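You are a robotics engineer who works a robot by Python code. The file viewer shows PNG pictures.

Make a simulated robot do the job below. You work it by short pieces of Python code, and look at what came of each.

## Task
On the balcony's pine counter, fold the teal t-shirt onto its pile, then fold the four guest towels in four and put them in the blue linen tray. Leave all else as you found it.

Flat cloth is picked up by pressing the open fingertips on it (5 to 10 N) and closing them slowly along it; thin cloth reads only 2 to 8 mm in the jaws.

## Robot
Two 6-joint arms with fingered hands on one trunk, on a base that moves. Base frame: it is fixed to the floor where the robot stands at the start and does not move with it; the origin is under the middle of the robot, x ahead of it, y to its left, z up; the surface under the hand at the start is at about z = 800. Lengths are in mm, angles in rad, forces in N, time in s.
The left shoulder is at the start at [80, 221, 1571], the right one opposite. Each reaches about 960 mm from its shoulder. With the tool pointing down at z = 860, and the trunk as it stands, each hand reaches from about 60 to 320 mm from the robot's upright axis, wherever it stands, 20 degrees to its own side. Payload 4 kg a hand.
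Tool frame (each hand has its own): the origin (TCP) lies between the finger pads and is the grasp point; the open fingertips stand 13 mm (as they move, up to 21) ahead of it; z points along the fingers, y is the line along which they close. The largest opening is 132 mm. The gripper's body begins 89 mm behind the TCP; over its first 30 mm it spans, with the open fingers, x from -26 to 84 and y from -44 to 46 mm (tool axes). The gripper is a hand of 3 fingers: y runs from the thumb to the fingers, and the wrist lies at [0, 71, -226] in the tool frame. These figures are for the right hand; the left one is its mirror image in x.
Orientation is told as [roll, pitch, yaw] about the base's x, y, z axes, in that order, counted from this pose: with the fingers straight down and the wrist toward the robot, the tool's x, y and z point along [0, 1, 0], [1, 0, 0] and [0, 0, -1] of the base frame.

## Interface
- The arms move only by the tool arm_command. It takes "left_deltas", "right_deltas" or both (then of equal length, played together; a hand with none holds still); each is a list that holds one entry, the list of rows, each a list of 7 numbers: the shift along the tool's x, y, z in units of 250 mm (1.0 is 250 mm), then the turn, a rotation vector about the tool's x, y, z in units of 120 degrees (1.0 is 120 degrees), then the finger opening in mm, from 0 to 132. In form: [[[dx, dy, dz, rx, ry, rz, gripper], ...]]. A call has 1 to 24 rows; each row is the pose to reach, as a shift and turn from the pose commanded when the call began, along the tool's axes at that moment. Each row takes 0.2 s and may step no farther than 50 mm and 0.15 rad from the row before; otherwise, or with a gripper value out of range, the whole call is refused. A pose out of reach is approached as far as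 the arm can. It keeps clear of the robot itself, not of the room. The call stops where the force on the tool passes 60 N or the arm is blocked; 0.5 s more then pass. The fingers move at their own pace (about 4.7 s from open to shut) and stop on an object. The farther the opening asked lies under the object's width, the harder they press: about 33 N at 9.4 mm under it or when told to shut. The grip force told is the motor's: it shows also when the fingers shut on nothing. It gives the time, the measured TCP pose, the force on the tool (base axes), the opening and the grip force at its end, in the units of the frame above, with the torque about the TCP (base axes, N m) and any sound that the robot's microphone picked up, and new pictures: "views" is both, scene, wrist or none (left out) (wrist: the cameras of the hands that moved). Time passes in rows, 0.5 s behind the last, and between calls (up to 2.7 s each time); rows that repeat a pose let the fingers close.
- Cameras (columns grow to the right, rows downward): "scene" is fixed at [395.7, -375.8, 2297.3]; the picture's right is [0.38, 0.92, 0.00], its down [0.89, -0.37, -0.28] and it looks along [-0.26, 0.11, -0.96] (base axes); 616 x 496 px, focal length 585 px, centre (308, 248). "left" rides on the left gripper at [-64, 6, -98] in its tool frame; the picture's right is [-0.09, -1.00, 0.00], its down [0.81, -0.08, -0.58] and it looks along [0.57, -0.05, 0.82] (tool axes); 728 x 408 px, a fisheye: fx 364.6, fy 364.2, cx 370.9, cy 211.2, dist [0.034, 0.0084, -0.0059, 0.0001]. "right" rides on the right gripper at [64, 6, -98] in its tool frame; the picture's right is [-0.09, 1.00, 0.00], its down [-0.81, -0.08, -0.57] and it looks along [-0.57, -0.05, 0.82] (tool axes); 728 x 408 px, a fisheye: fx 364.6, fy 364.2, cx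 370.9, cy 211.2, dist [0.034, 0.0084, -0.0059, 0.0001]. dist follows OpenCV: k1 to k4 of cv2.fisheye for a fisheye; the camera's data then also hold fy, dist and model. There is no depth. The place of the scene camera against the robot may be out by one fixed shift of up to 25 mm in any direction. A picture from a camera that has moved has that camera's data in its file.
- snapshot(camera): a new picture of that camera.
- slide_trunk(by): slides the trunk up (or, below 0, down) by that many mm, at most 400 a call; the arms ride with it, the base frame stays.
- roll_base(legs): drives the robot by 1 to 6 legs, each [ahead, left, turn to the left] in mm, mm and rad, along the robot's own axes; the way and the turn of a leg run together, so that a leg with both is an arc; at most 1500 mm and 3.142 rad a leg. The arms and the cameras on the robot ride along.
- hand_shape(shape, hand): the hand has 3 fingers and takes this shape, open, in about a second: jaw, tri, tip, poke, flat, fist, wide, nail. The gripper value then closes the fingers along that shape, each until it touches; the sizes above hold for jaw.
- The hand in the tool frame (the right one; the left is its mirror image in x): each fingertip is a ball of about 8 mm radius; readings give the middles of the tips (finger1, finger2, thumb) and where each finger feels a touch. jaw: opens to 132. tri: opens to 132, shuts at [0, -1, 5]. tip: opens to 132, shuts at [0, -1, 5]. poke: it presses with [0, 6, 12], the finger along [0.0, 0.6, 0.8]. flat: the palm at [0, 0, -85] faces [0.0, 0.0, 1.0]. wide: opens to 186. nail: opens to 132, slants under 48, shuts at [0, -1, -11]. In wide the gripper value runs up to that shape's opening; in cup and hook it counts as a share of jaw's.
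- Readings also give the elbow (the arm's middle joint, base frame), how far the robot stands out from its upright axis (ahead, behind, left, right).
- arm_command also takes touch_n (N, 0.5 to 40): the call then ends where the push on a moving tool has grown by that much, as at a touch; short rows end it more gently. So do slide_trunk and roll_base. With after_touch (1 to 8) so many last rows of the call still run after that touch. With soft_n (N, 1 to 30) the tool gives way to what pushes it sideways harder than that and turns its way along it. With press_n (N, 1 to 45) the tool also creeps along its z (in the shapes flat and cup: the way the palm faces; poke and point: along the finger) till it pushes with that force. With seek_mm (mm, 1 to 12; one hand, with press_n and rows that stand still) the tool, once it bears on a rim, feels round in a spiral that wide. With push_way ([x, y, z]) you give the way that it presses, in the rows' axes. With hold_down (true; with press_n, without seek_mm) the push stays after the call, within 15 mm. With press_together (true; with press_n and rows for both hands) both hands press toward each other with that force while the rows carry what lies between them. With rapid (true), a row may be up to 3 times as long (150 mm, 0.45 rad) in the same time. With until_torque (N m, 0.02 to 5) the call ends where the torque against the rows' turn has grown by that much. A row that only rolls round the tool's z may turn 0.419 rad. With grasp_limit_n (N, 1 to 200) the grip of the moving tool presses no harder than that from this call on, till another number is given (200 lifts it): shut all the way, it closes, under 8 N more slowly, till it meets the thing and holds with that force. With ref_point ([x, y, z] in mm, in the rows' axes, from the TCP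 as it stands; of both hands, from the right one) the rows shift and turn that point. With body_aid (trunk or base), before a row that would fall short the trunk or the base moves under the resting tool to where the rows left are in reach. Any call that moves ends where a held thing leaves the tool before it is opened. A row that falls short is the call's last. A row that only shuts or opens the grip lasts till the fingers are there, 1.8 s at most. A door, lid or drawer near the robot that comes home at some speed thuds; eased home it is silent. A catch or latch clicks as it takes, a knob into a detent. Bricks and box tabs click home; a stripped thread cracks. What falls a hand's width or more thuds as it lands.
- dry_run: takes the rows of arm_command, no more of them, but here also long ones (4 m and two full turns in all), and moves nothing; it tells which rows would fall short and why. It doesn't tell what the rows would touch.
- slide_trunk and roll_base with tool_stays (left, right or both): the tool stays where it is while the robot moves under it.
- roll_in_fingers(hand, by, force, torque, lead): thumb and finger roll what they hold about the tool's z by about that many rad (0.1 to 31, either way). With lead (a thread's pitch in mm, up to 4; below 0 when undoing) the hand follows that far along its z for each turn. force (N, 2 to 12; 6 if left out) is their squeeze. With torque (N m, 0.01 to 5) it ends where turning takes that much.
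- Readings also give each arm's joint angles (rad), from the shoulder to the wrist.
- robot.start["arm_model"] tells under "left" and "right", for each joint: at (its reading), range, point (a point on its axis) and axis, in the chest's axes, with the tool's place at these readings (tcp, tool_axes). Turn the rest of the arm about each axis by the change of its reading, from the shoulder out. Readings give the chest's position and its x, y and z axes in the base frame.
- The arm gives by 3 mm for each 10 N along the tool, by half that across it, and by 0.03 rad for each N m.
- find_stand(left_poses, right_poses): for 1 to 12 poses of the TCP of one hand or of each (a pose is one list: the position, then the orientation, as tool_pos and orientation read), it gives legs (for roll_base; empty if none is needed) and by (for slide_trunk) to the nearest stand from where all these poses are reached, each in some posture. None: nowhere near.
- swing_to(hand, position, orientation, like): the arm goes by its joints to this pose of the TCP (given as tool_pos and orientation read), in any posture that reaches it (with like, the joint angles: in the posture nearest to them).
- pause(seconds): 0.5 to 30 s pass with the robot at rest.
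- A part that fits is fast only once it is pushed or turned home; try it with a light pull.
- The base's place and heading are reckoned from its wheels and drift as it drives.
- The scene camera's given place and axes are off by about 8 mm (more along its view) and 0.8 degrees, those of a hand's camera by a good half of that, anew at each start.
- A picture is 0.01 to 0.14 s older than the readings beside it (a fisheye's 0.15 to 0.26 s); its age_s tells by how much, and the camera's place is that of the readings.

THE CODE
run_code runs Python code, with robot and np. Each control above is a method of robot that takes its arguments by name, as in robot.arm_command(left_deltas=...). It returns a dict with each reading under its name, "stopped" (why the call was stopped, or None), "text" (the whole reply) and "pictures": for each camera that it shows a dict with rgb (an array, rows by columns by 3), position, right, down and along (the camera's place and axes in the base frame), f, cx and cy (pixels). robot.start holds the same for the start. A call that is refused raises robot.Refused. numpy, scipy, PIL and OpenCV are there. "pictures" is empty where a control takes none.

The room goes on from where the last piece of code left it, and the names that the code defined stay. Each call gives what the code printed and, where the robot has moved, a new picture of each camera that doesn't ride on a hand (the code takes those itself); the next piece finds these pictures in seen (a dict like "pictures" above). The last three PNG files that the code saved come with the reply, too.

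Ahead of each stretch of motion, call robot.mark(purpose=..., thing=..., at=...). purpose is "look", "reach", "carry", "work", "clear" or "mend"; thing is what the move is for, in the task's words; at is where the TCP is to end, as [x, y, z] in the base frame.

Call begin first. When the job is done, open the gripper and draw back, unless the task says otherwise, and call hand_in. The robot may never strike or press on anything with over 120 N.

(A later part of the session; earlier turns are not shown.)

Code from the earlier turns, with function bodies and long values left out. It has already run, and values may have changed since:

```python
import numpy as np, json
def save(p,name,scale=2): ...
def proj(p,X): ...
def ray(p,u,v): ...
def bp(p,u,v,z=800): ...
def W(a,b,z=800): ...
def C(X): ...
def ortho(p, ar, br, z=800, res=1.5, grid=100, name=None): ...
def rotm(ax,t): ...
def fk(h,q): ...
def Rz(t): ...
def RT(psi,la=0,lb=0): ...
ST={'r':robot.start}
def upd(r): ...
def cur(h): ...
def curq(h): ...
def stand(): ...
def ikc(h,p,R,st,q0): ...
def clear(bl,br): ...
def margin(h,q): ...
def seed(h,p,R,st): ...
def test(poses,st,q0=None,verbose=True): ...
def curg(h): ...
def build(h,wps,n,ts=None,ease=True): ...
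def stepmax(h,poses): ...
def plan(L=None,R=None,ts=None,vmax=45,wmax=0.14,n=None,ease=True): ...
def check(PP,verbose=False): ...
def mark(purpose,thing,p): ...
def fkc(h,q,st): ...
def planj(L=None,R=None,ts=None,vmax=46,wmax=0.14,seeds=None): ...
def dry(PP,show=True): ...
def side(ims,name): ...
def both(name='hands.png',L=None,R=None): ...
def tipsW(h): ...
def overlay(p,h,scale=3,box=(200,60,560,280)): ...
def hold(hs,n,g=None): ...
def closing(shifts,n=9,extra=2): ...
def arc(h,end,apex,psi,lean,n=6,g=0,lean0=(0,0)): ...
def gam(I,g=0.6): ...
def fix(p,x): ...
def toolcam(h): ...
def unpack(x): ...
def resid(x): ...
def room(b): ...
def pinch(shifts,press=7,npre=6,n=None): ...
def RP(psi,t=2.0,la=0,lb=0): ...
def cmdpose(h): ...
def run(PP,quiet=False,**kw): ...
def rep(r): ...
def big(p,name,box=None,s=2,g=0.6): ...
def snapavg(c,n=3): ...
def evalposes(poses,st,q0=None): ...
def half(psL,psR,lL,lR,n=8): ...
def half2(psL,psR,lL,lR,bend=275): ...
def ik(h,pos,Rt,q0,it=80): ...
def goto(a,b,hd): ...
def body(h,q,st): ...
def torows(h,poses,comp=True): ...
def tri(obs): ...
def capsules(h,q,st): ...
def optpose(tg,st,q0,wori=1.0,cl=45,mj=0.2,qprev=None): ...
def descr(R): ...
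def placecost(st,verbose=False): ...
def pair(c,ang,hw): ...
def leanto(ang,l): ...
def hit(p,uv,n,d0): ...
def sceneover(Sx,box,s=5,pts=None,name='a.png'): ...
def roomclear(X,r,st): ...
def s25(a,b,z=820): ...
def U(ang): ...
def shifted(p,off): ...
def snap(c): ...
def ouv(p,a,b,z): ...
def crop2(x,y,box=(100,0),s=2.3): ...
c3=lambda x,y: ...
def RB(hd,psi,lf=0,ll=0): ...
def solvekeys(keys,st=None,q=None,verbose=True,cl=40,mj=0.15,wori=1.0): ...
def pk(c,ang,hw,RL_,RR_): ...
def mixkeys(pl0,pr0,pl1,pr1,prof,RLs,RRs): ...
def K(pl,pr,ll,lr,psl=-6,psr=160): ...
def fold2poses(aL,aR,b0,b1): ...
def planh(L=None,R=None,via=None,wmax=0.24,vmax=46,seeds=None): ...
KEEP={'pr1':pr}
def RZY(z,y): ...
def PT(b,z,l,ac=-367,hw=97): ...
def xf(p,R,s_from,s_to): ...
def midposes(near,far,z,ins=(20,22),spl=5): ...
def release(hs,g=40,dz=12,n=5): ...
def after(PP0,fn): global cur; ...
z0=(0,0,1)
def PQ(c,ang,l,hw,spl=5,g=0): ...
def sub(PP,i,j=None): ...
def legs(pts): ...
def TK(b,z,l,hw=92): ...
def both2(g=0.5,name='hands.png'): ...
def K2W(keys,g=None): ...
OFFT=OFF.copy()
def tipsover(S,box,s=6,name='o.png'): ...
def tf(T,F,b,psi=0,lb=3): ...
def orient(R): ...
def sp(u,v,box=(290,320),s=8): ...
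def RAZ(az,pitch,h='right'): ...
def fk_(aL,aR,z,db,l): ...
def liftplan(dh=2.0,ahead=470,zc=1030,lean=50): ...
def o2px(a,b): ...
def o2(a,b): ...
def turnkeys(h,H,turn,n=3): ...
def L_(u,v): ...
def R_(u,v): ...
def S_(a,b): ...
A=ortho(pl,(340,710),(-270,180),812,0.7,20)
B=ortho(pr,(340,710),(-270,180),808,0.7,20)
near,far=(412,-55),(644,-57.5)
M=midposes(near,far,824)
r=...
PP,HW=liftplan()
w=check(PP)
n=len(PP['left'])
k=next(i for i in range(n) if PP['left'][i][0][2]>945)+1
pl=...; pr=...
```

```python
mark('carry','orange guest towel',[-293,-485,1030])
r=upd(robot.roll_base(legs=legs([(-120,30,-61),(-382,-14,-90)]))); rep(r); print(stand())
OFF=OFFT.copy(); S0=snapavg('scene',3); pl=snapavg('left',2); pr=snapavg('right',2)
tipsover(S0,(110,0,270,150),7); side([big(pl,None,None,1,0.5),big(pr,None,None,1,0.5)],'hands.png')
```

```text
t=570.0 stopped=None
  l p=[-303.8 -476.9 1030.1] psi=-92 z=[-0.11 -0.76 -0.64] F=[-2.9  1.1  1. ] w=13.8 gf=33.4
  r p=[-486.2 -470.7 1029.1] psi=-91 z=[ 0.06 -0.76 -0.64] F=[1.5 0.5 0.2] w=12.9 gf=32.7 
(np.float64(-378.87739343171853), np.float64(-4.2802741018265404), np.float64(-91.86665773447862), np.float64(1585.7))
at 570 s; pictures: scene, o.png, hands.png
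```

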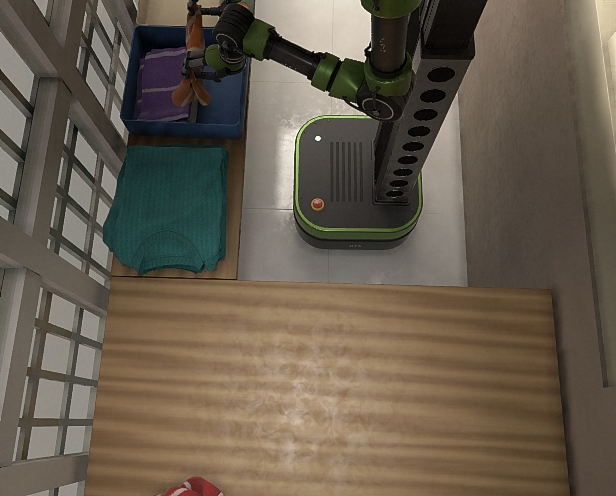

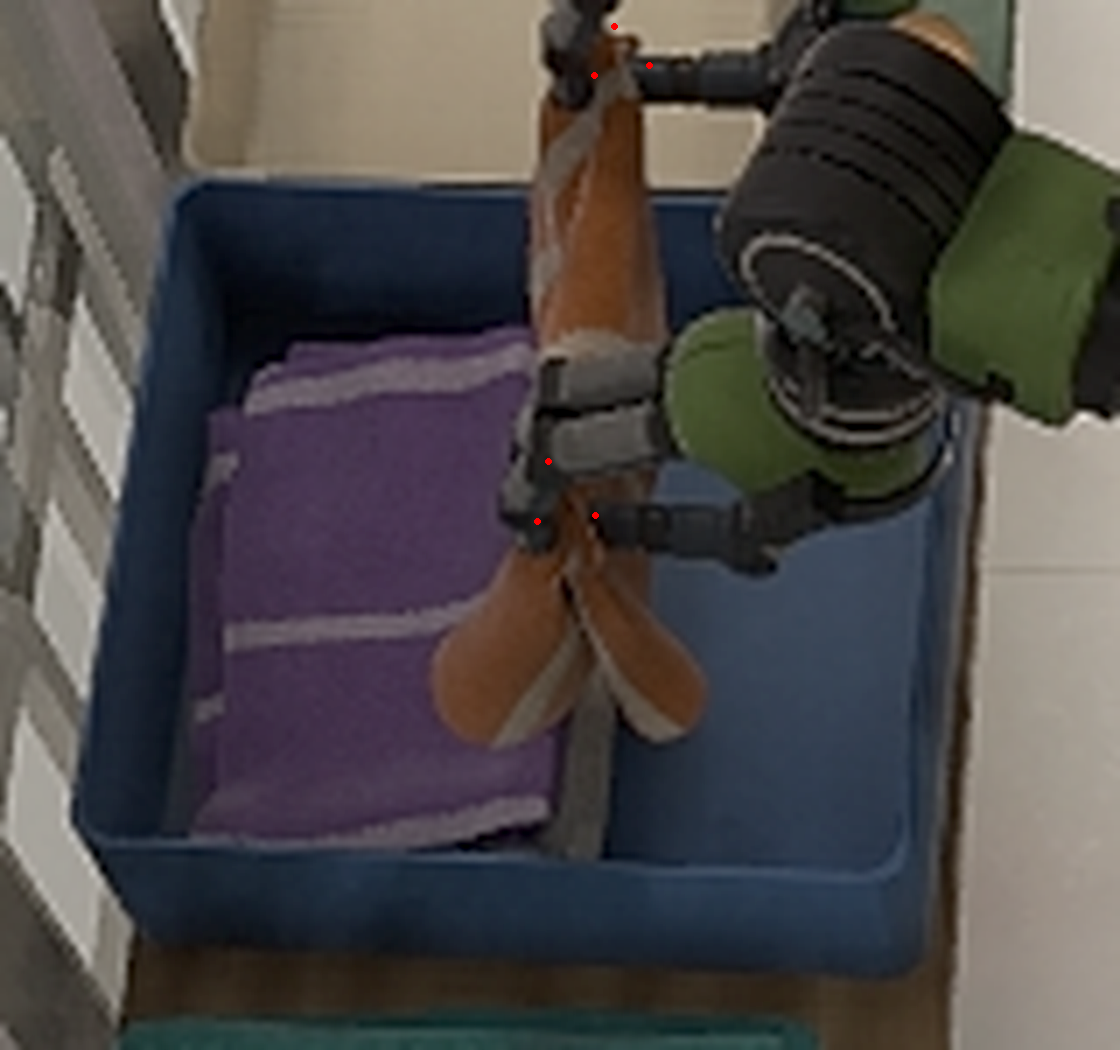

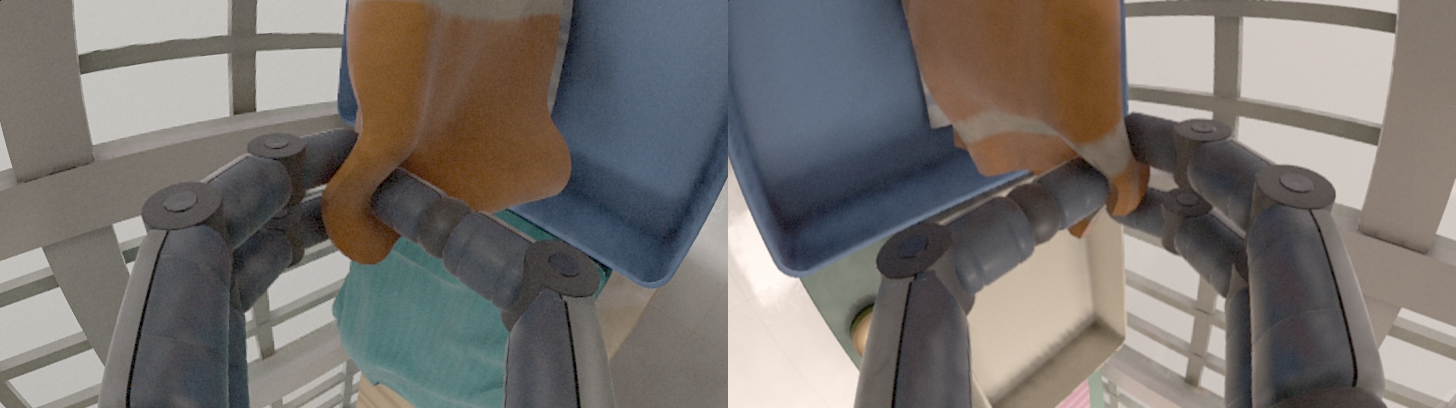

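```python
print('rim corners',hit(pl,(660,288),z0,882),hit(pr,(795-728,276),z0,882))
print('near rim L',[hit(pl,uv,z0,882).tolist() for uv in ((700,228),(725,182))],'R',[hit(pr,uv,z0,882).tolist() for uv in ((30,222),(3,168))])
print('white crease',[hit(pr,uv,z0,815).tolist() for uv in ((202,128),(190,60))],[hit(pl,uv,z0,815).tolist() for uv in ((556,110),(572,10))])
print('scene rim',[hit(S0,(110+u/7,v/7),z0,882).tolist() for u,v in ((85,830),(890,875),(905,820),(190,190),(935,420))])
print('scene purple crease',[hit(S0,(110+u/7,v/7),z0,838).tolist() for u,v in ((552,810),(560,740))],'white',[hit(S0,(110+u/7,v/7),z0,815).tolist() for u,v in ((606,850),(614,720))])
print('purple ends',[hit(S0,(110+u/7,v/7),z0,840).tolist() for u,v in ((225,640),(215,800),(245,410))])
print('flare',tri([(S0,(110+705/7,690/7)),(pl,(572,160))]))
A=ortho(pl,(-560,-220),(-560,-340),882,0.6,20); B=ortho(pr,(-560,-220),(-560,-340),882,0.6,20); Cc=ortho(S0,(-560,-220),(-700,-340),882,0.6,20); side([gam(A,0.5),gam(B,0.5),gam(Cc,0.6)],'o.png')
```

```text
rim corners [-243. -378.  882.] [-535. -362.  882.]
near rim L [[-287.0, -373.0, 882.0], [-316.0, -370.0, 882.0]] R [[-496.0, -359.0, 882.0], [-463.0, -359.0, 882.0]]
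white crease [[-507.0, -502.0, 815.0], [-450.0, -507.0, 815.0]] [[-310.0, -500.0, 815.0], [-390.0, -503.0, 815.0]]
scene rim [[-253.0, -687.0, 882.0], [-242.0, -381.0, 882.0], [-265.0, -377.0, 882.0], [-536.0, -677.0, 882.0], [-438.0, -375.0, 882.0]]
scene purple crease [[-289.0, -521.0, 838.0], [-320.0, -521.0, 838.0]] white [[-285.0, -504.0, 815.0], [-343.0, -506.0, 815.0]]
purple ends [[-360.0, -656.0, 840.0], [-289.0, -653.0, 840.0], [-464.0, -659.0, 840.0]]
flare (array([-301.8, -451.5,  912.1]), [0.3, 0.3])
at 570 s; pictures: o.png
```

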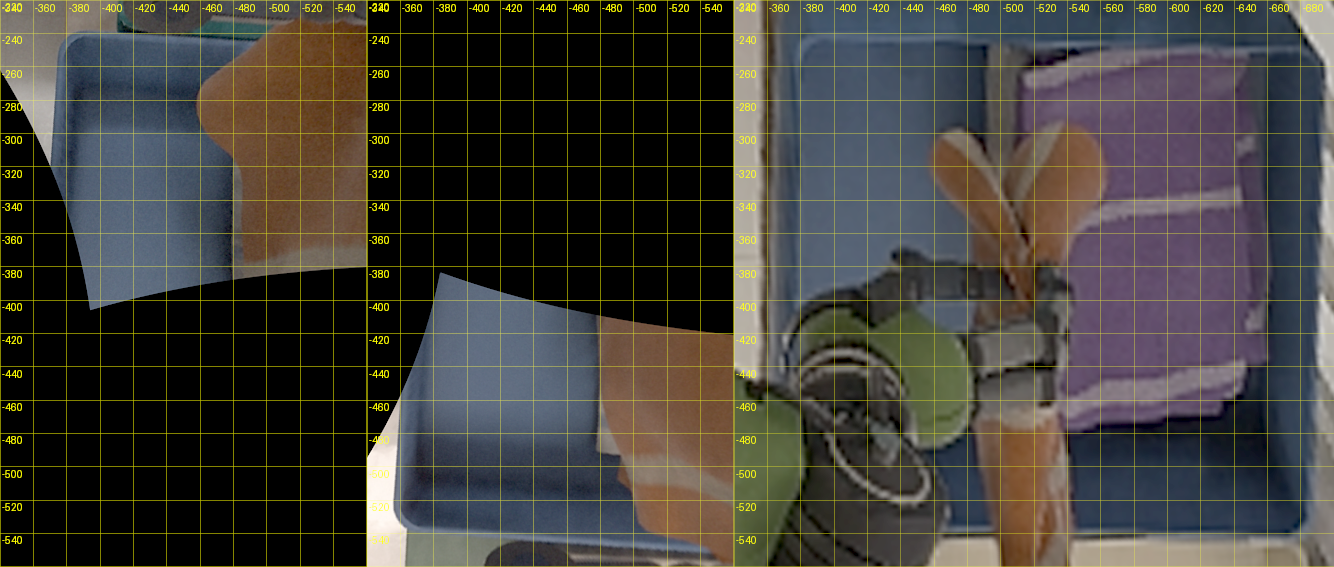

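```python
def thumbpts(p,R,g):
    f=min(1,max(0,(g-12)/30.)); 
    J=[np.array(a,float)*(1-f)+np.array(b,float)*f for a,b in (((0,-9,2),(0,-30,4)),((0,-24,-12),(0,-37,-15)),((0,-48,-38),(0,-61,-43)),((0,-38,-87),(0,-38,-87)),((0,-34,-120),(0,-34,-120)))]
    return np.array([p+R@(a+(b-a)*t) for a,b in zip(J[:-1],J[1:]) for t in np.linspace(0,1,8)])
def rimclr(PP,b0=-373):
    out=[]
    for i in range(len(PP['left'])):
        m=1e9
        for h in PP:
            X=thumbpts(*PP[h][i]); db=np.maximum(0,np.abs(X[:,1]-b0)-6); dz=np.maximum(0,X[:,2]-882); m=min(m,np.hypot(db,dz).min()-9.5)
        out.append(int(round(m)))
    return out
AC=-383; hw=91.3
keys=[TK(-530,1010,52,hw),TK(-562,976,54,hw),TK(-545,956,54,hw),TK(-500,934,52,hw),TK(-455,916,46,hw),TK(-430,906,38,hw)]
LW,q=solvekeys(keys,cl=20,verbose=True)
PP=plan(L=LW['left'],R=LW['right'],ts=np.array([55,110,145,200,255,290.]),vmax=26)
w=check(PP); print(rimclr(PP)); dry(PP,False)
```

```text
0 [('l', [-292, -530, 1010], (-92, 6, 52), [-0.3, -0.1, 1.8, -0.0, -1.5, 0.3]), ('r', [-474, -530, 1010], (-88, -6, 52), [-0.4, -0.1, 1.8, -0.0, -1.5, 0.3])] 29
0 [('l', [-292, -562, 976], (-93, 6, 54), [-0.3, -0.1, 1.6, -0.0, -1.3, 0.3]), ('r', [-474, -562, 976], (-87, -6, 54), [-0.3, -0.0, 1.6, -0.0, -1.3, 0.2])] 29
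0 [('l', [-292, -545, 956], (-93, 6, 54), [-0.3, -0.1, 1.6, -0.0, -1.3, 0.3]), ('r', [-474, -545, 956], (-87, -6, 54), [-0.3, -0.1, 1.6, -0.0, -1.2, 0.3])] 29
0 [('l', [-292, -500, 934], (-92, 6, 52), [-0.4, -0.2, 1.6, -0.0, -1.2, 0.3]), ('r', [-474, -500, 934], (-88, -6, 52), [-0.4, -0.2, 1.6, -0.0, -1.2, 0.3])] 29
0 [('l', [-292, -455, 916], (-92, 6, 46), [-0.4, -0.2, 1.7, 0.0, -1.3, 0.4]), ('r', [-474, -455, 916], (-88, -6, 46), [-0.4, -0.2, 1.6, 0.0, -1.3, 0.3])] 29
0 [('l', [-292, -430, 906], (-92, 5, 38), [-0.4, -0.2, 1.7, 0.1, -1.4, 0.3]), ('r', [-474, -430, 906], (-88, -5, 38), [-0.4, -0.2, 1.6, 0.1, -1.4, 0.3])] 29
rows 14 {'e': 0.3, 'clr': 29.39, 'm': 0.47, 'L': 414.0, 'B': 1054.0, 'W': 126.0, 'Z': 153.0, 'dq': 0.09} {'left': array([-0.4, -0.2,  1.7,  0.1, -1.4,  0.3]), 'right': array([-0.4, -0.2,  1.6,  0.1, -1.4,  0.3])}
[130, 133, 135, 137, 139, 131, 108, 86, 63, 43, 28, 18, 15, 13]
at 570 s; pictures: scene
```

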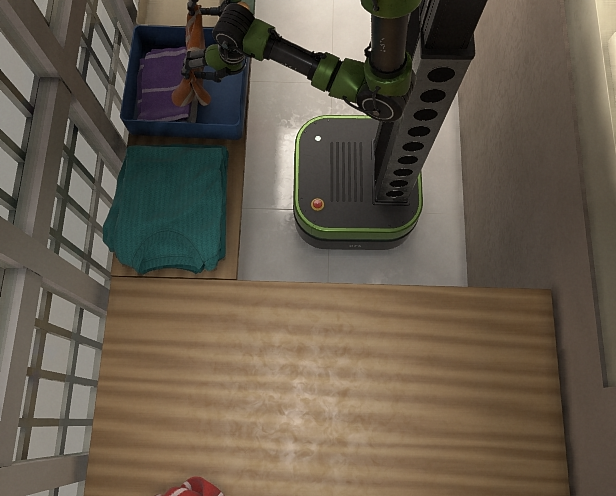

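```python
keys=[TK(-540,1012,53,hw),TK(-580,976,56,hw),TK(-560,954,56,hw),TK(-505,932,53,hw),TK(-457,915,46,hw),TK(-430,905,38,hw)]
LW,q=solvekeys(keys,cl=20,verbose=False)
PP=plan(L=LW['left'],R=LW['right'],ts=np.array([65,130,170,235,292,327.]),vmax=26)
w=check(PP); print(rimclr(PP))
if w['e']<2 and w['clr']>15 and w['W']>15 and min(rimclr(PP))>6 and dry(PP,False):
    mark('carry','orange guest towel',[AC+92,-430,905]); run(PP)
    S0=snapavg('scene',2); big(S0,'a.png',(110,0,260,150),6,0.7); both2(0.5)
```

```text
rows 16 {'e': 0.29, 'clr': 29.39, 'm': 0.47, 'L': 416.0, 'B': 1055.0, 'W': 110.0, 'Z': 152.0, 'dq': 0.09} {'left': array([-0.4, -0.2,  1.7,  0.1, -1.4,  0.3]), 'right': array([-0.4, -0.2,  1.6,  0.1, -1.4,  0.3])}
[131, 135, 139, 143, 148, 150, 142, 120, 100, 78, 58, 42, 27, 18, 14, 12]
t=574.6 stopped=None
  l p=[-291.9 -430.2  905.3] psi=-90 z=[-0.08 -0.61 -0.79] F=[-3.5  0.2  0.6] w=13.2 gf=32.6
  r p=[-474.2 -429.7  905. ] psi=-90 z=[ 0.08 -0.61 -0.78] F=[ 1.7  0.4 -0.1] w=12.3 gf=33.0
at 575 s; pictures: scene, a.png, hands.png
```

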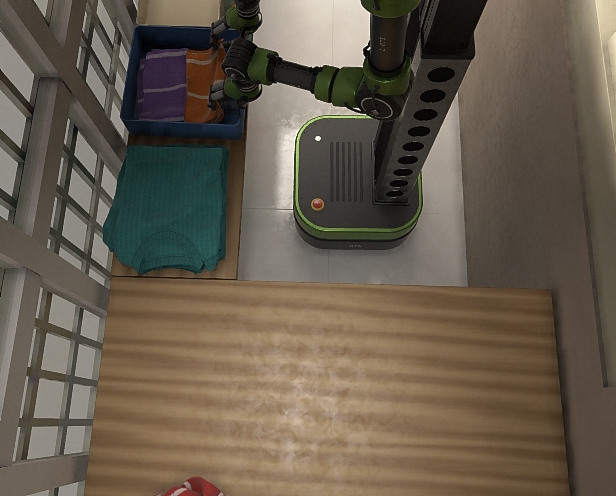

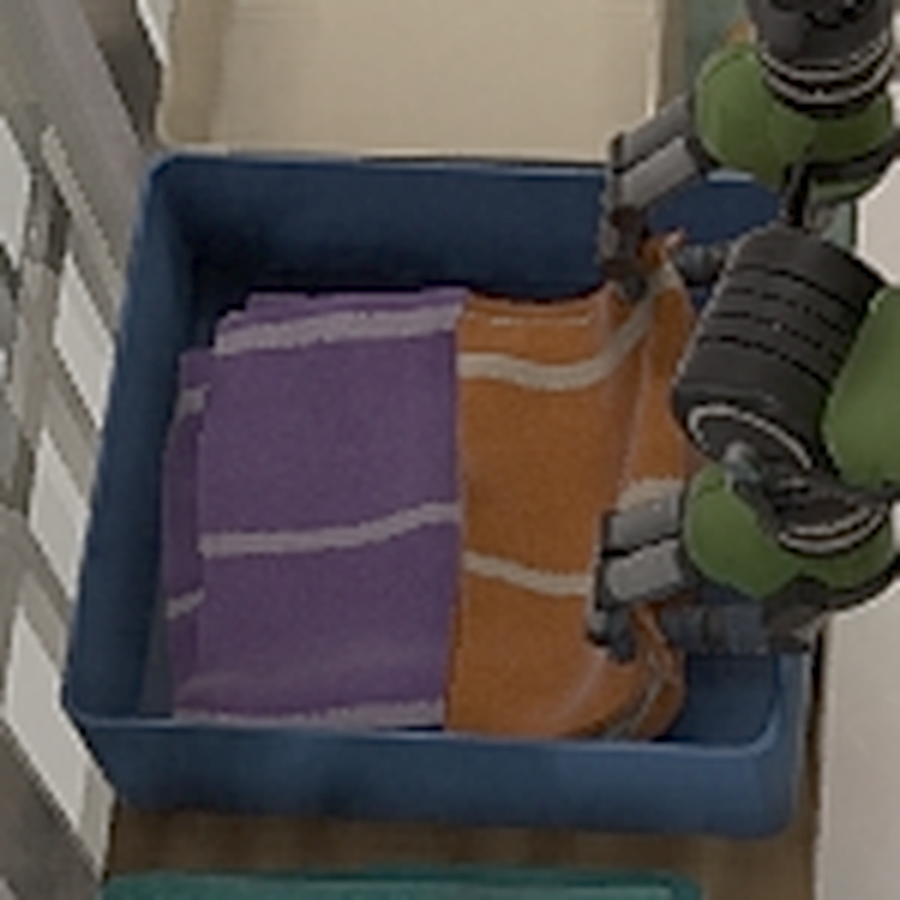

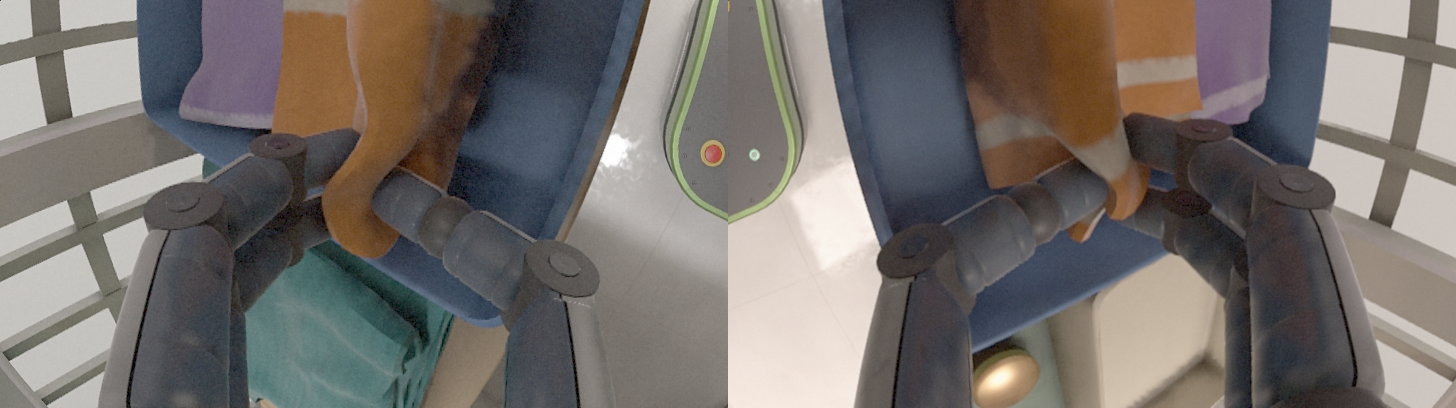

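```python
pl=snapavg('left',4); pr=snapavg('right',4); S0=snapavg('scene',4)
big(pl,'a.png',(230,0,560,260),4,0.42); big(pr,'b.png',(190,0,520,260),4,0.42)
for z in (808,820,835):
    print(z,'R corner',hit(pr,(988-728,187),z0,z),'R edge',hit(pr,(965-728,90),z0,z),'L',hit(pl,(495,20),z0,z),hit(pl,(447,185),z0,z))
print('top end',tri([(pr,(1200-728,108)),(S0,(110+468/6,295/6))]),hit(pl,(275,110),z0,848),hit(S0,(110+452/6,600/6),z0,848))
```

```text
808 R corner [-509. -420.  808.] R edge [-453. -420.  808.] L [-351. -434.  808.] [-255. -443.  808.]
820 R corner [-503. -417.  820.] R edge [-451. -416.  820.] L [-351. -430.  820.] [-261. -439.  820.]
835 R corner [-497. -413.  835.] R edge [-449. -412.  835.] L [-350. -425.  835.] [-268. -433.  835.]
top end (array([-481.9, -535.8,  862.7]), [1.2, 1.2]) [-283. -549.  848.] [-332. -533.  848.]
at 575 s; pictures: a.png, b.png
```

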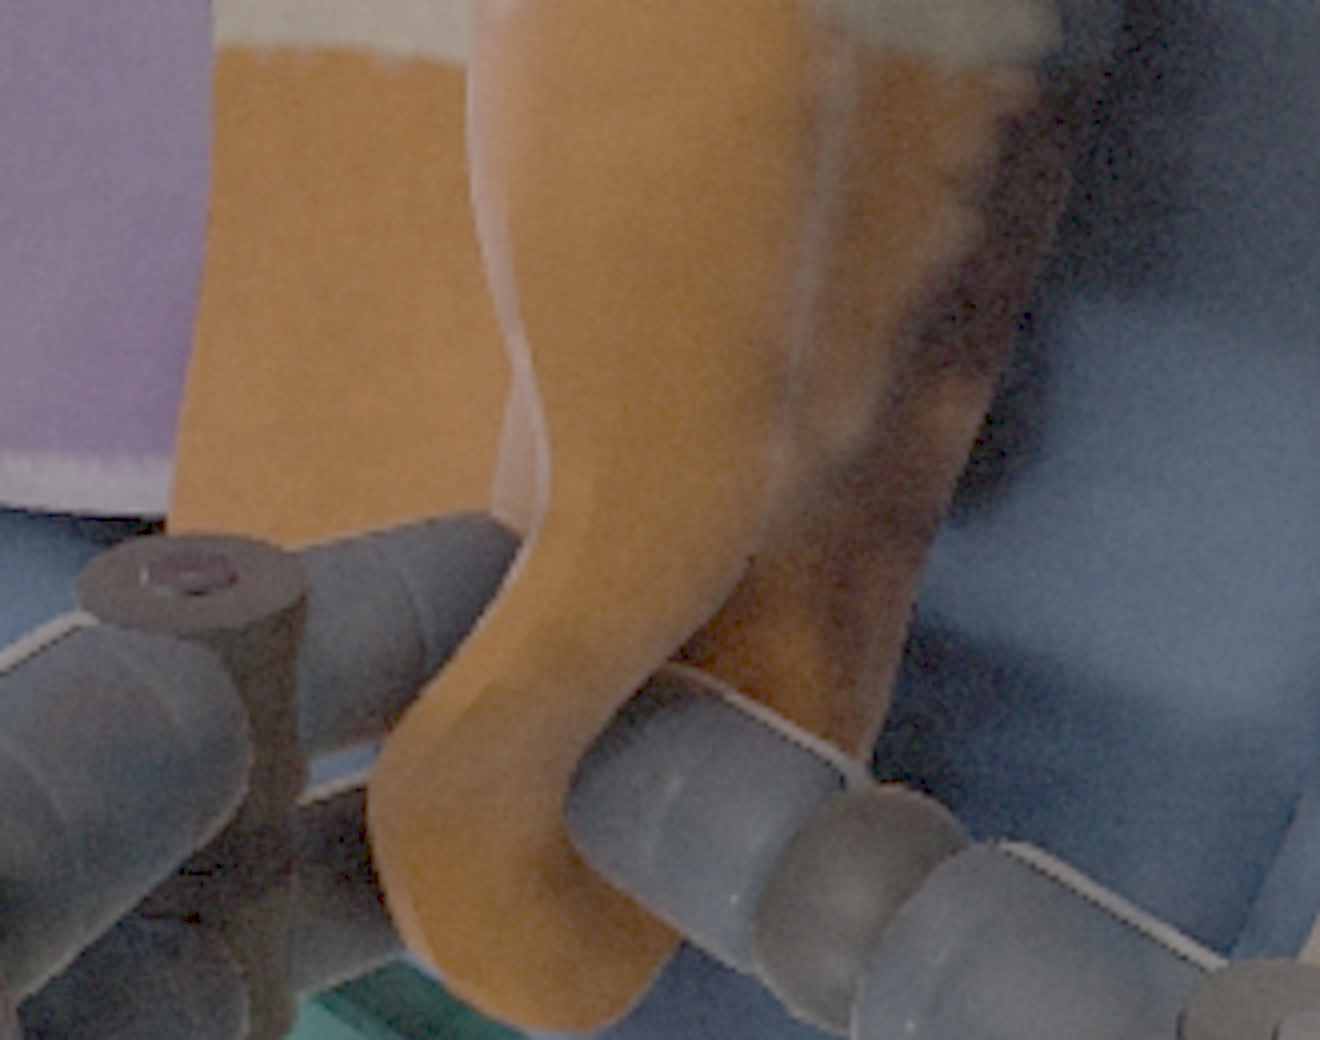

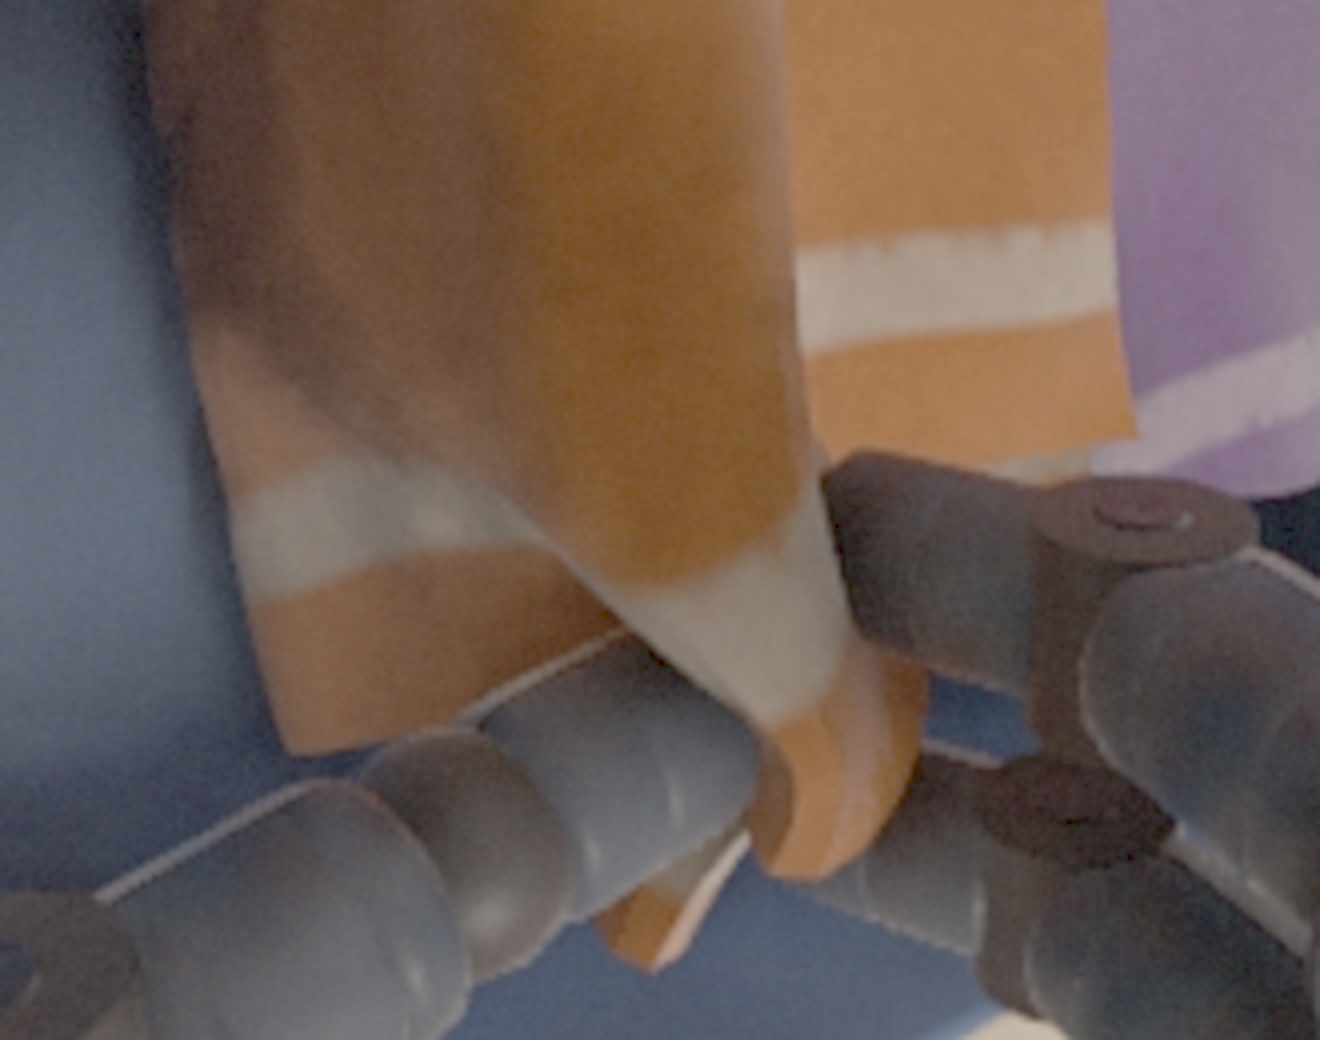

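```python
st=stand(); q0={h:curq(h) for h in ('left','right')}
for db in (0,-50,-100):
    s=(st[0],st[1]+db,st[2],st[3])
    for l in (20,10,0,-10,-20):
        out=[]
        for b,z in ((-400,935),(-450,895),(-495,862)):
            k=TK(b,z,l,hw); e=evalposes([{h:k[h][:2] for h in k}],s,q0); out.append((e['e'],e['m'],round(e['clr']),round(e['W'])))
        print(db,l,out)
print(ST['r']['stands out'])
```

```text
0 20 [(0.28, 0.12, 29, 248), (0.06, 0.24, 29, 198), (0.0, 0.36, 29, 153)]
0 10 [(11.3, 0.0, 26, 211), (0.05, 0.09, 29, 161), (0.02, 0.24, 29, 116)]
0 0 [(54.61, 0.0, 15, 171), (5.58, 0.0, 29, 121), (0.19, 0.18, 29, 76)]
0 -10 [(90.35, 0.0, 9, 131), (24.62, 0.0, 25, 83), (19.0, 0.17, 35, 52)]
0 -20 [(113.92, 0.0, 8, 92), (9.95, 0.01, 31, 49), (44.07, 0.17, 42, 45)]
-50 20 [(0.09, 0.15, 29, 248), (0.02, 0.24, 29, 198), (0.02, 0.34, 29, 153)]
-50 10 [(8.58, 0.0, 27, 211), (0.02, 0.08, 29, 161), (0.02, 0.19, 29, 116)]
-50 0 [(56.05, 0.0, 13, 171), (15.33, 0.0, 26, 121), (0.16, 0.09, 29, 76)]
-50 -10 [(96.52, 0.0, 6, 130), (45.77, 0.0, 19, 82), (0.07, 0.06, 29, 38)]
-50 -20 [(129.09, 0.0, 3, 91), (59.52, 0.0, 18, 46), (21.73, 0.15, 36, 18)]
-100 20 [(0.05, 0.19, 29, 248), (0.01, 0.26, 29, 198), (0.0, 0.34, 29, 153)]
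-100 10 [(0.02, 0.0, 29, 211), (0.01, 0.09, 29, 161), (0.0, 0.18, 29, 116)]
-100 0 [(50.46, 0.0, 13, 171), (17.78, 0.0, 24, 121), (0.0, 0.05, 29, 76)]
-100 -10 [(95.95, 0.0, 3, 130), (54.32, 0.0, 15, 82), (9.11, 0.0, 28, 38)]
-100 -20 [(134.03, 0.0, -1, 91), (80.98, 0.0, 11, 45), (8.75, 0.0, 29, 4)]
[460.0, 290.0, 310.0, 320.0]
at 575 s; pictures: none, as the robot has not moved
```

```python
keys=[TK(-420,928,32,hw),TK(-402,944,24,hw)]
PP=plan(**K2W(keys),vmax=14,wmax=0.07)
w=check(PP); print(rimclr(PP))
if w['e']<2 and w['clr']>15 and min(rimclr(PP))>6 and dry(PP,False):
    mark('mend','orange guest towel',[AC+92,-402,944]); run(PP)
    S0=snapavg('scene',2); big(S0,'a.png',(110,0,260,150),6,0.7); pl=snapavg('left',2); pr=snapavg('right',2)
    side([big(pl,None,(230,0,630,290),2,0.45),big(pr,None,(130,0,530,290),2,0.45)],'b.png')
```

```text
rows 5 {'e': 0.25, 'clr': 28.72, 'm': 0.17, 'L': 420.0, 'B': 1058.0, 'W': 238.0, 'Z': 162.0, 'dq': 0.1} {'left': array([-0.3, -0.2,  1.8,  0.2, -1.8,  0.3]), 'right': array([-0.4, -0.2,  1.8,  0.2, -1.8,  0.3])}
[20, 31, 41, 47, 49]
t=576.2 stopped=None
  l p=[-291.9 -401.6  944.2] psi=-90 z=[-0.09 -0.41 -0.91] F=[-2.2  0.2  0.2] w=12.9 gf=33.0
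  r p=[-474.4 -402.4  944.3] psi=-90 z=[ 0.09 -0.41 -0.91] F=[1.6 0.5 0. ] w=12.0 gf=33.4
at 578 s; pictures: scene, a.png, b.png
```

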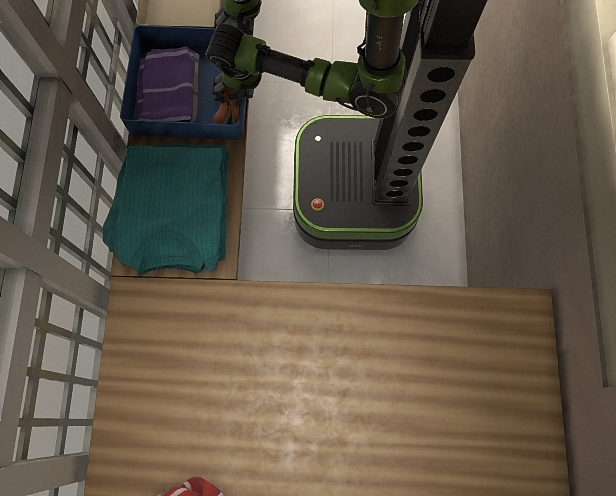

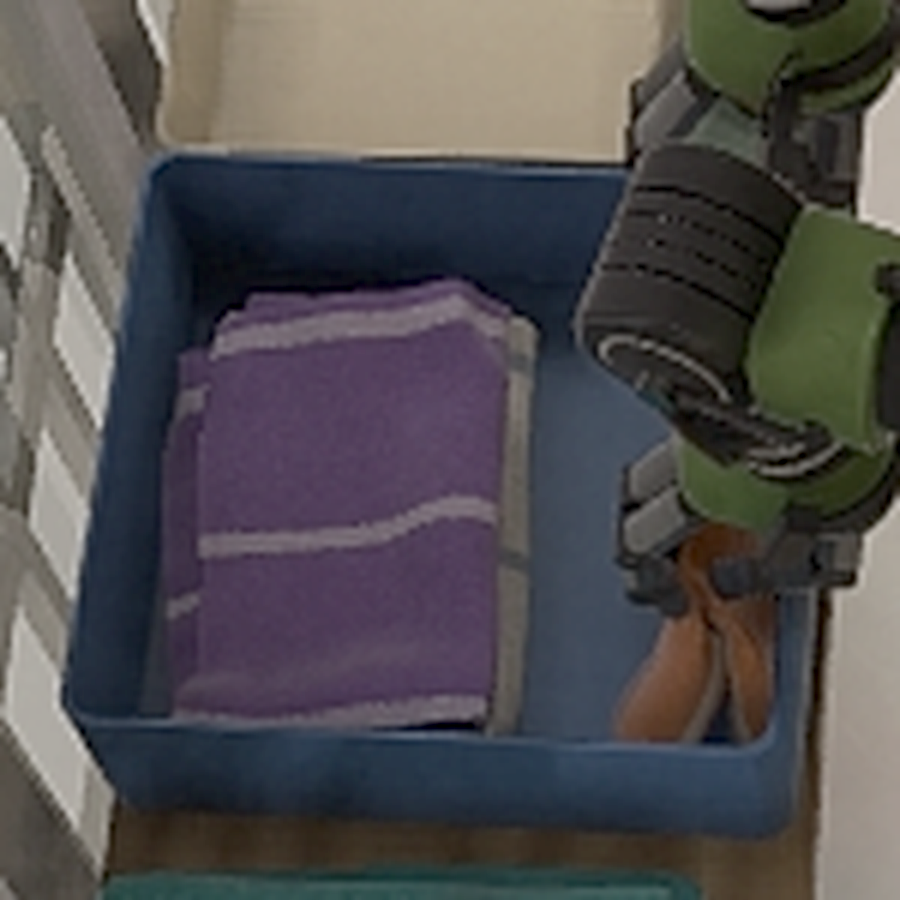

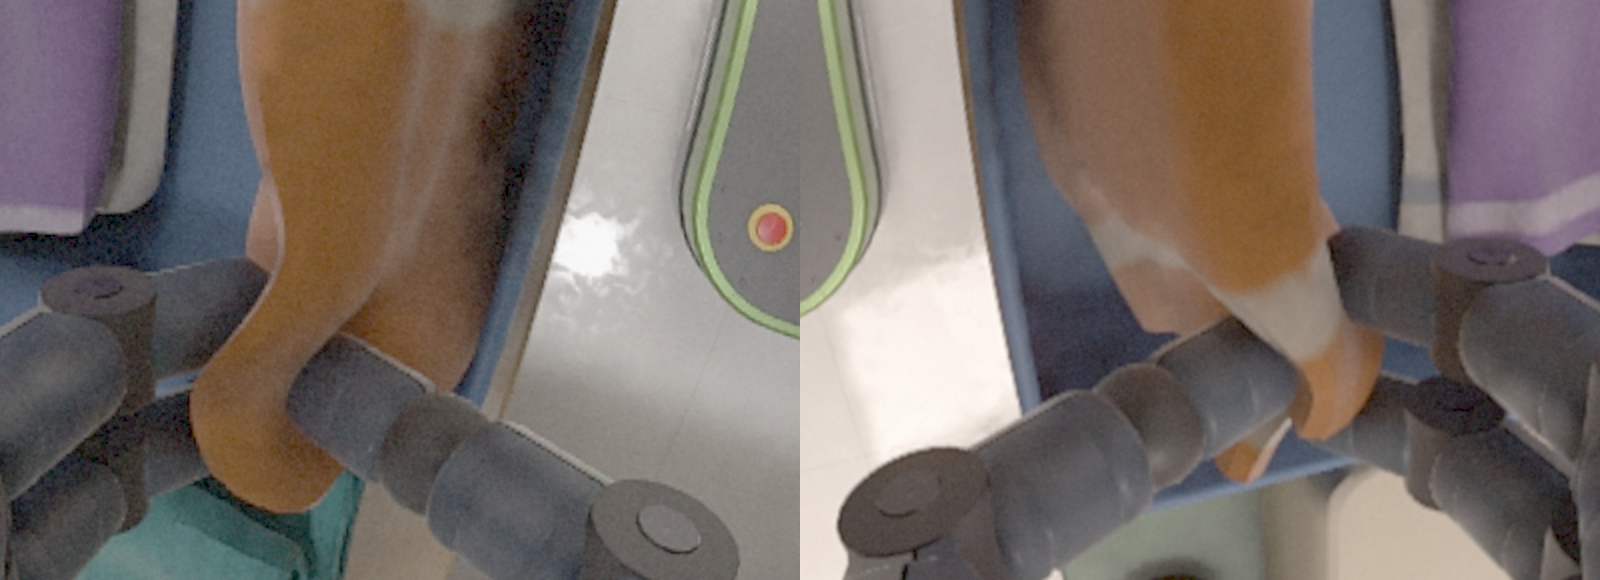

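```python
keys=[TK(-404,929,21,hw),TK(-432,921,17,hw),TK(-464,910,12,hw),TK(-484,891,8,hw),TK(-490,872,4,hw)]
PP=plan(**K2W(keys),ts=np.array([18,47,81,109,130.]),vmax=17,wmax=0.07)
w=check(PP); print(rimclr(PP))
if w['e']<2 and w['clr']>15 and w['W']>25 and min(rimclr(PP))>6 and dry(PP,False):
    mark('carry','orange guest towel',[AC+92,-490,872]); run(PP)
    S0=snapavg('scene',2); big(S0,'a.png',(110,0,260,150),6,0.7); pl=snapavg('left',3); pr=snapavg('right',3)
    big(pl,'b.png',None,2,0.42); big(pr,'c.png',None,2,0.42)
```

```text
rows 11 {'e': 0.21, 'clr': 29.39, 'm': 0.08, 'L': 439.0, 'B': 1067.0, 'W': 97.0, 'Z': 143.0, 'dq': 0.11} {'left': array([-0.2,  0.3,  0.9,  0.2, -1.9,  0.2]), 'right': array([-0.3,  0.4,  0.9,  0.2, -1.8,  0.2])}
[42, 36, 35, 40, 45, 51, 54, 56, 56, 56, 56]
t=581.8 stopped=None
  l p=[-292.2 -490.5  871.5] psi=-90 z=[-0.08 -0.07 -0.99] F=[-1.2  0.1  0.8] w=12.6 gf=32.6
  r p=[-474.4 -490.2  871.5] psi=-90 z=[ 0.09 -0.07 -0.99] F=[ 1.6 -0.1  0.3] w=11.7 gf=33.0
at 582 s; pictures: scene, a.png, b.png, c.png
```

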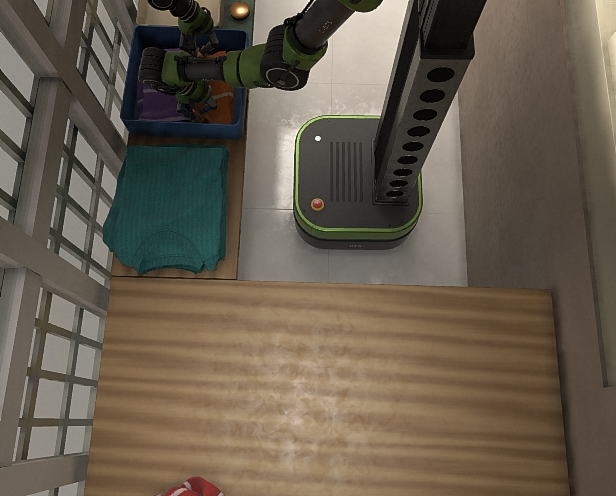

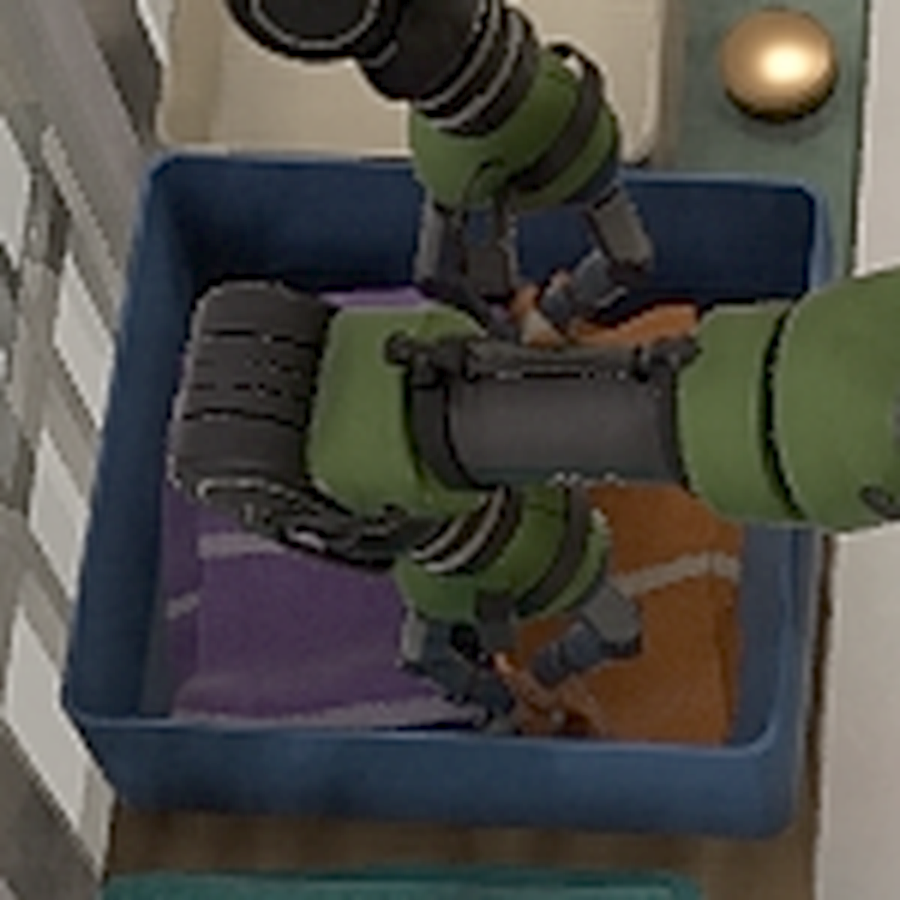

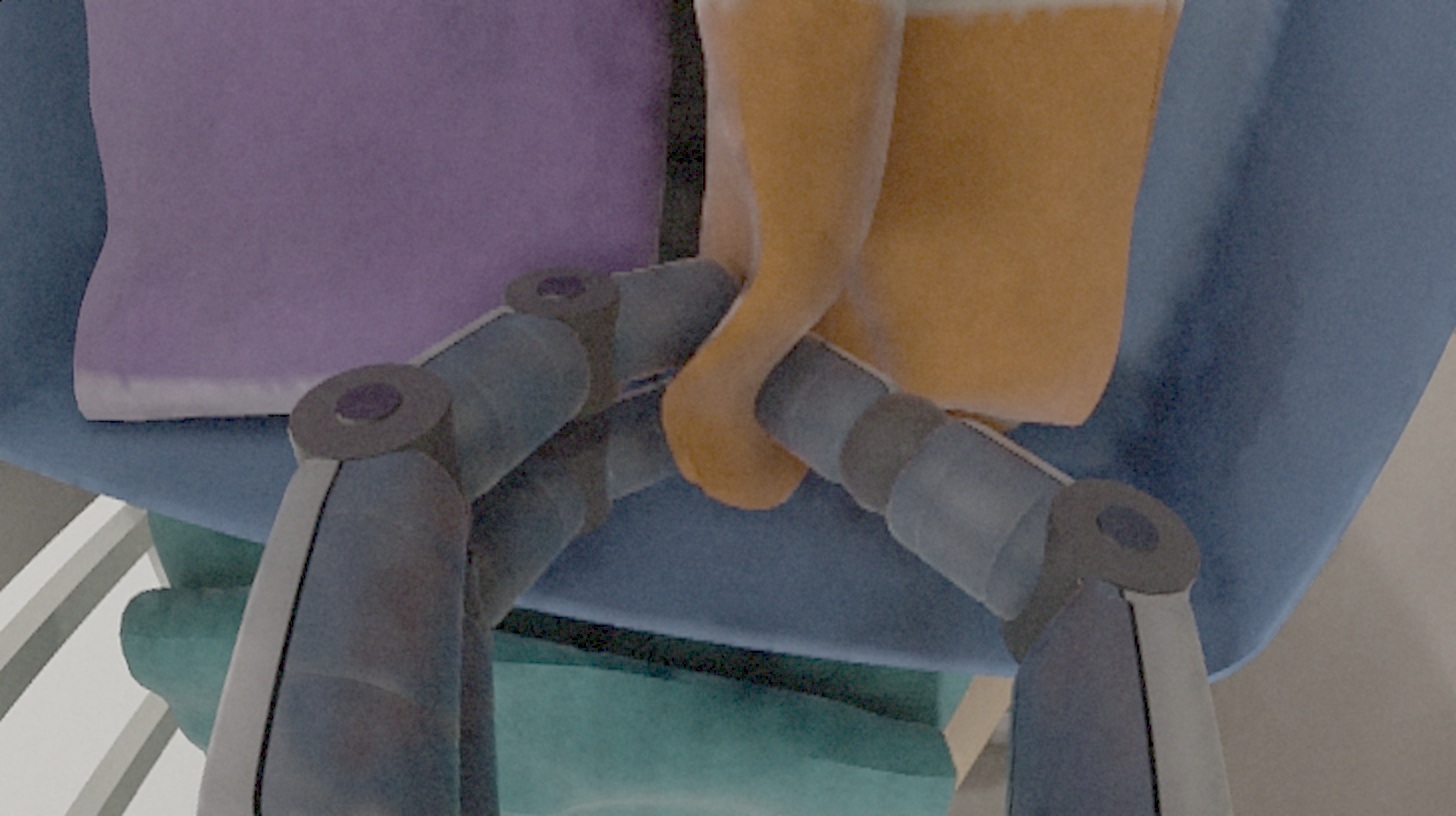

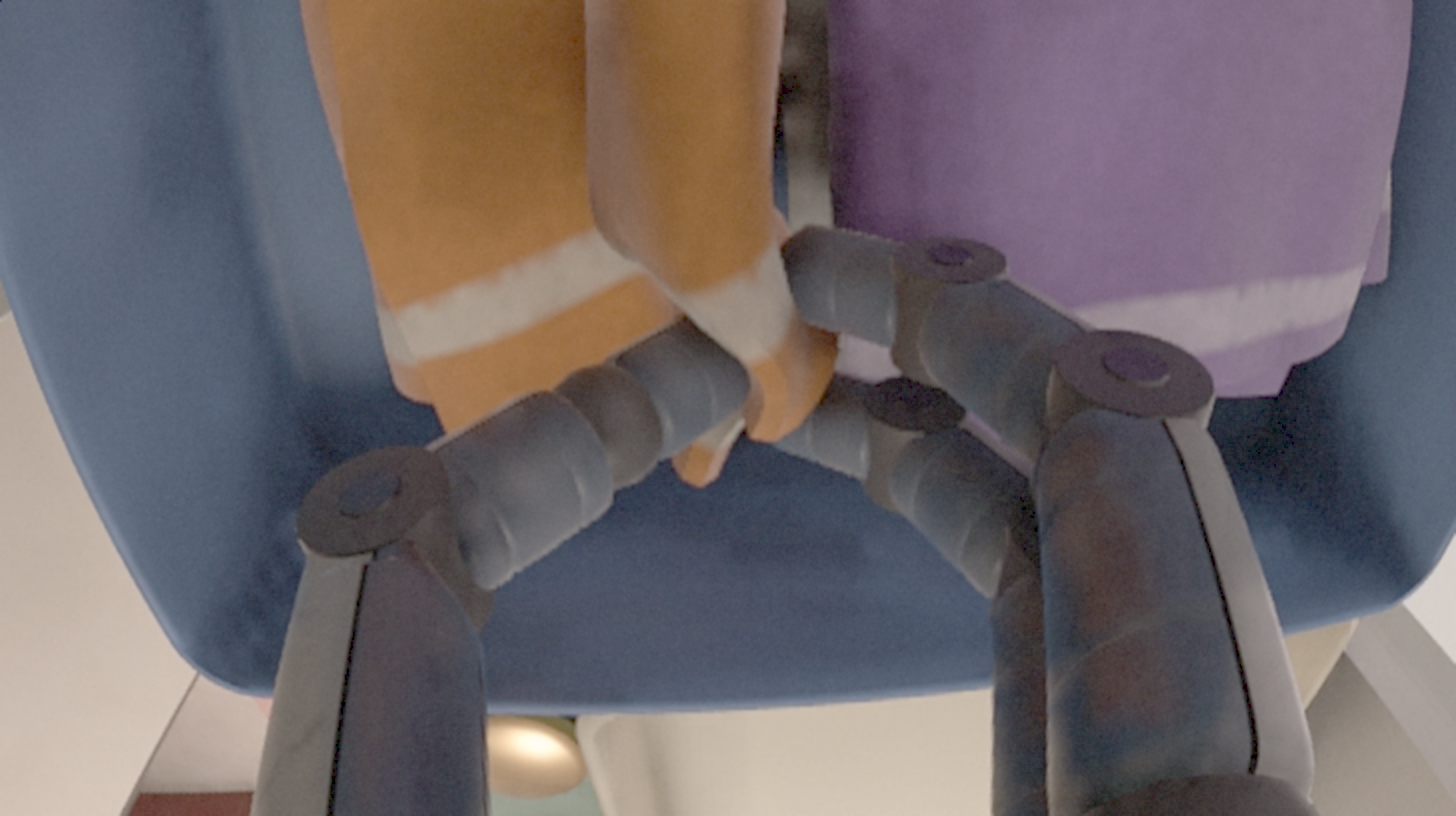

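```python
keys=[TK(-480,850,1,hw)]
PP=plan(**K2W(keys),vmax=9,wmax=0.07)
w=check(PP); print(rimclr(PP))
if w['e']<2 and w['clr']>15 and w['W']>25 and min(rimclr(PP))>6 and dry(PP,False):
    mark('carry','orange guest towel',[AC+92,-480,850]); run(PP)
    S0=snapavg('scene',2); big(S0,'a.png',(110,0,260,150),6,0.7); pl=snapavg('left',3); pr=snapavg('right',3)
    big(pl,'b.png',None,2,0.42); big(pr,'c.png',None,2,0.42)
```

```text
rows 4 {'e': 0.28, 'clr': 28.77, 'm': 0.15, 'L': 456.0, 'B': 1077.0, 'W': 95.0, 'Z': 122.0, 'dq': 0.06} {'left': array([-0.2,  0.4,  0.8,  0.2, -1.8,  0.2]), 'right': array([-0.3,  0.4,  0.7,  0.2, -1.8,  0.2])}
[53, 49, 45, 43]
t=583.1 stopped=None
  l p=[-292.3 -480.5  850.3] psi=-90 z=[-0.09 -0.02 -1.  ] F=[-1.3 -0.1  1.2] w=12.6 gf=33.1
  r p=[-474.6 -480.   850.3] psi=-90 z=[ 0.09 -0.02 -1.  ] F=[ 1.2 -0.3  1.2] w=11.7 gf=33.1
at 583 s; pictures: scene, a.png, b.png, c.png
```

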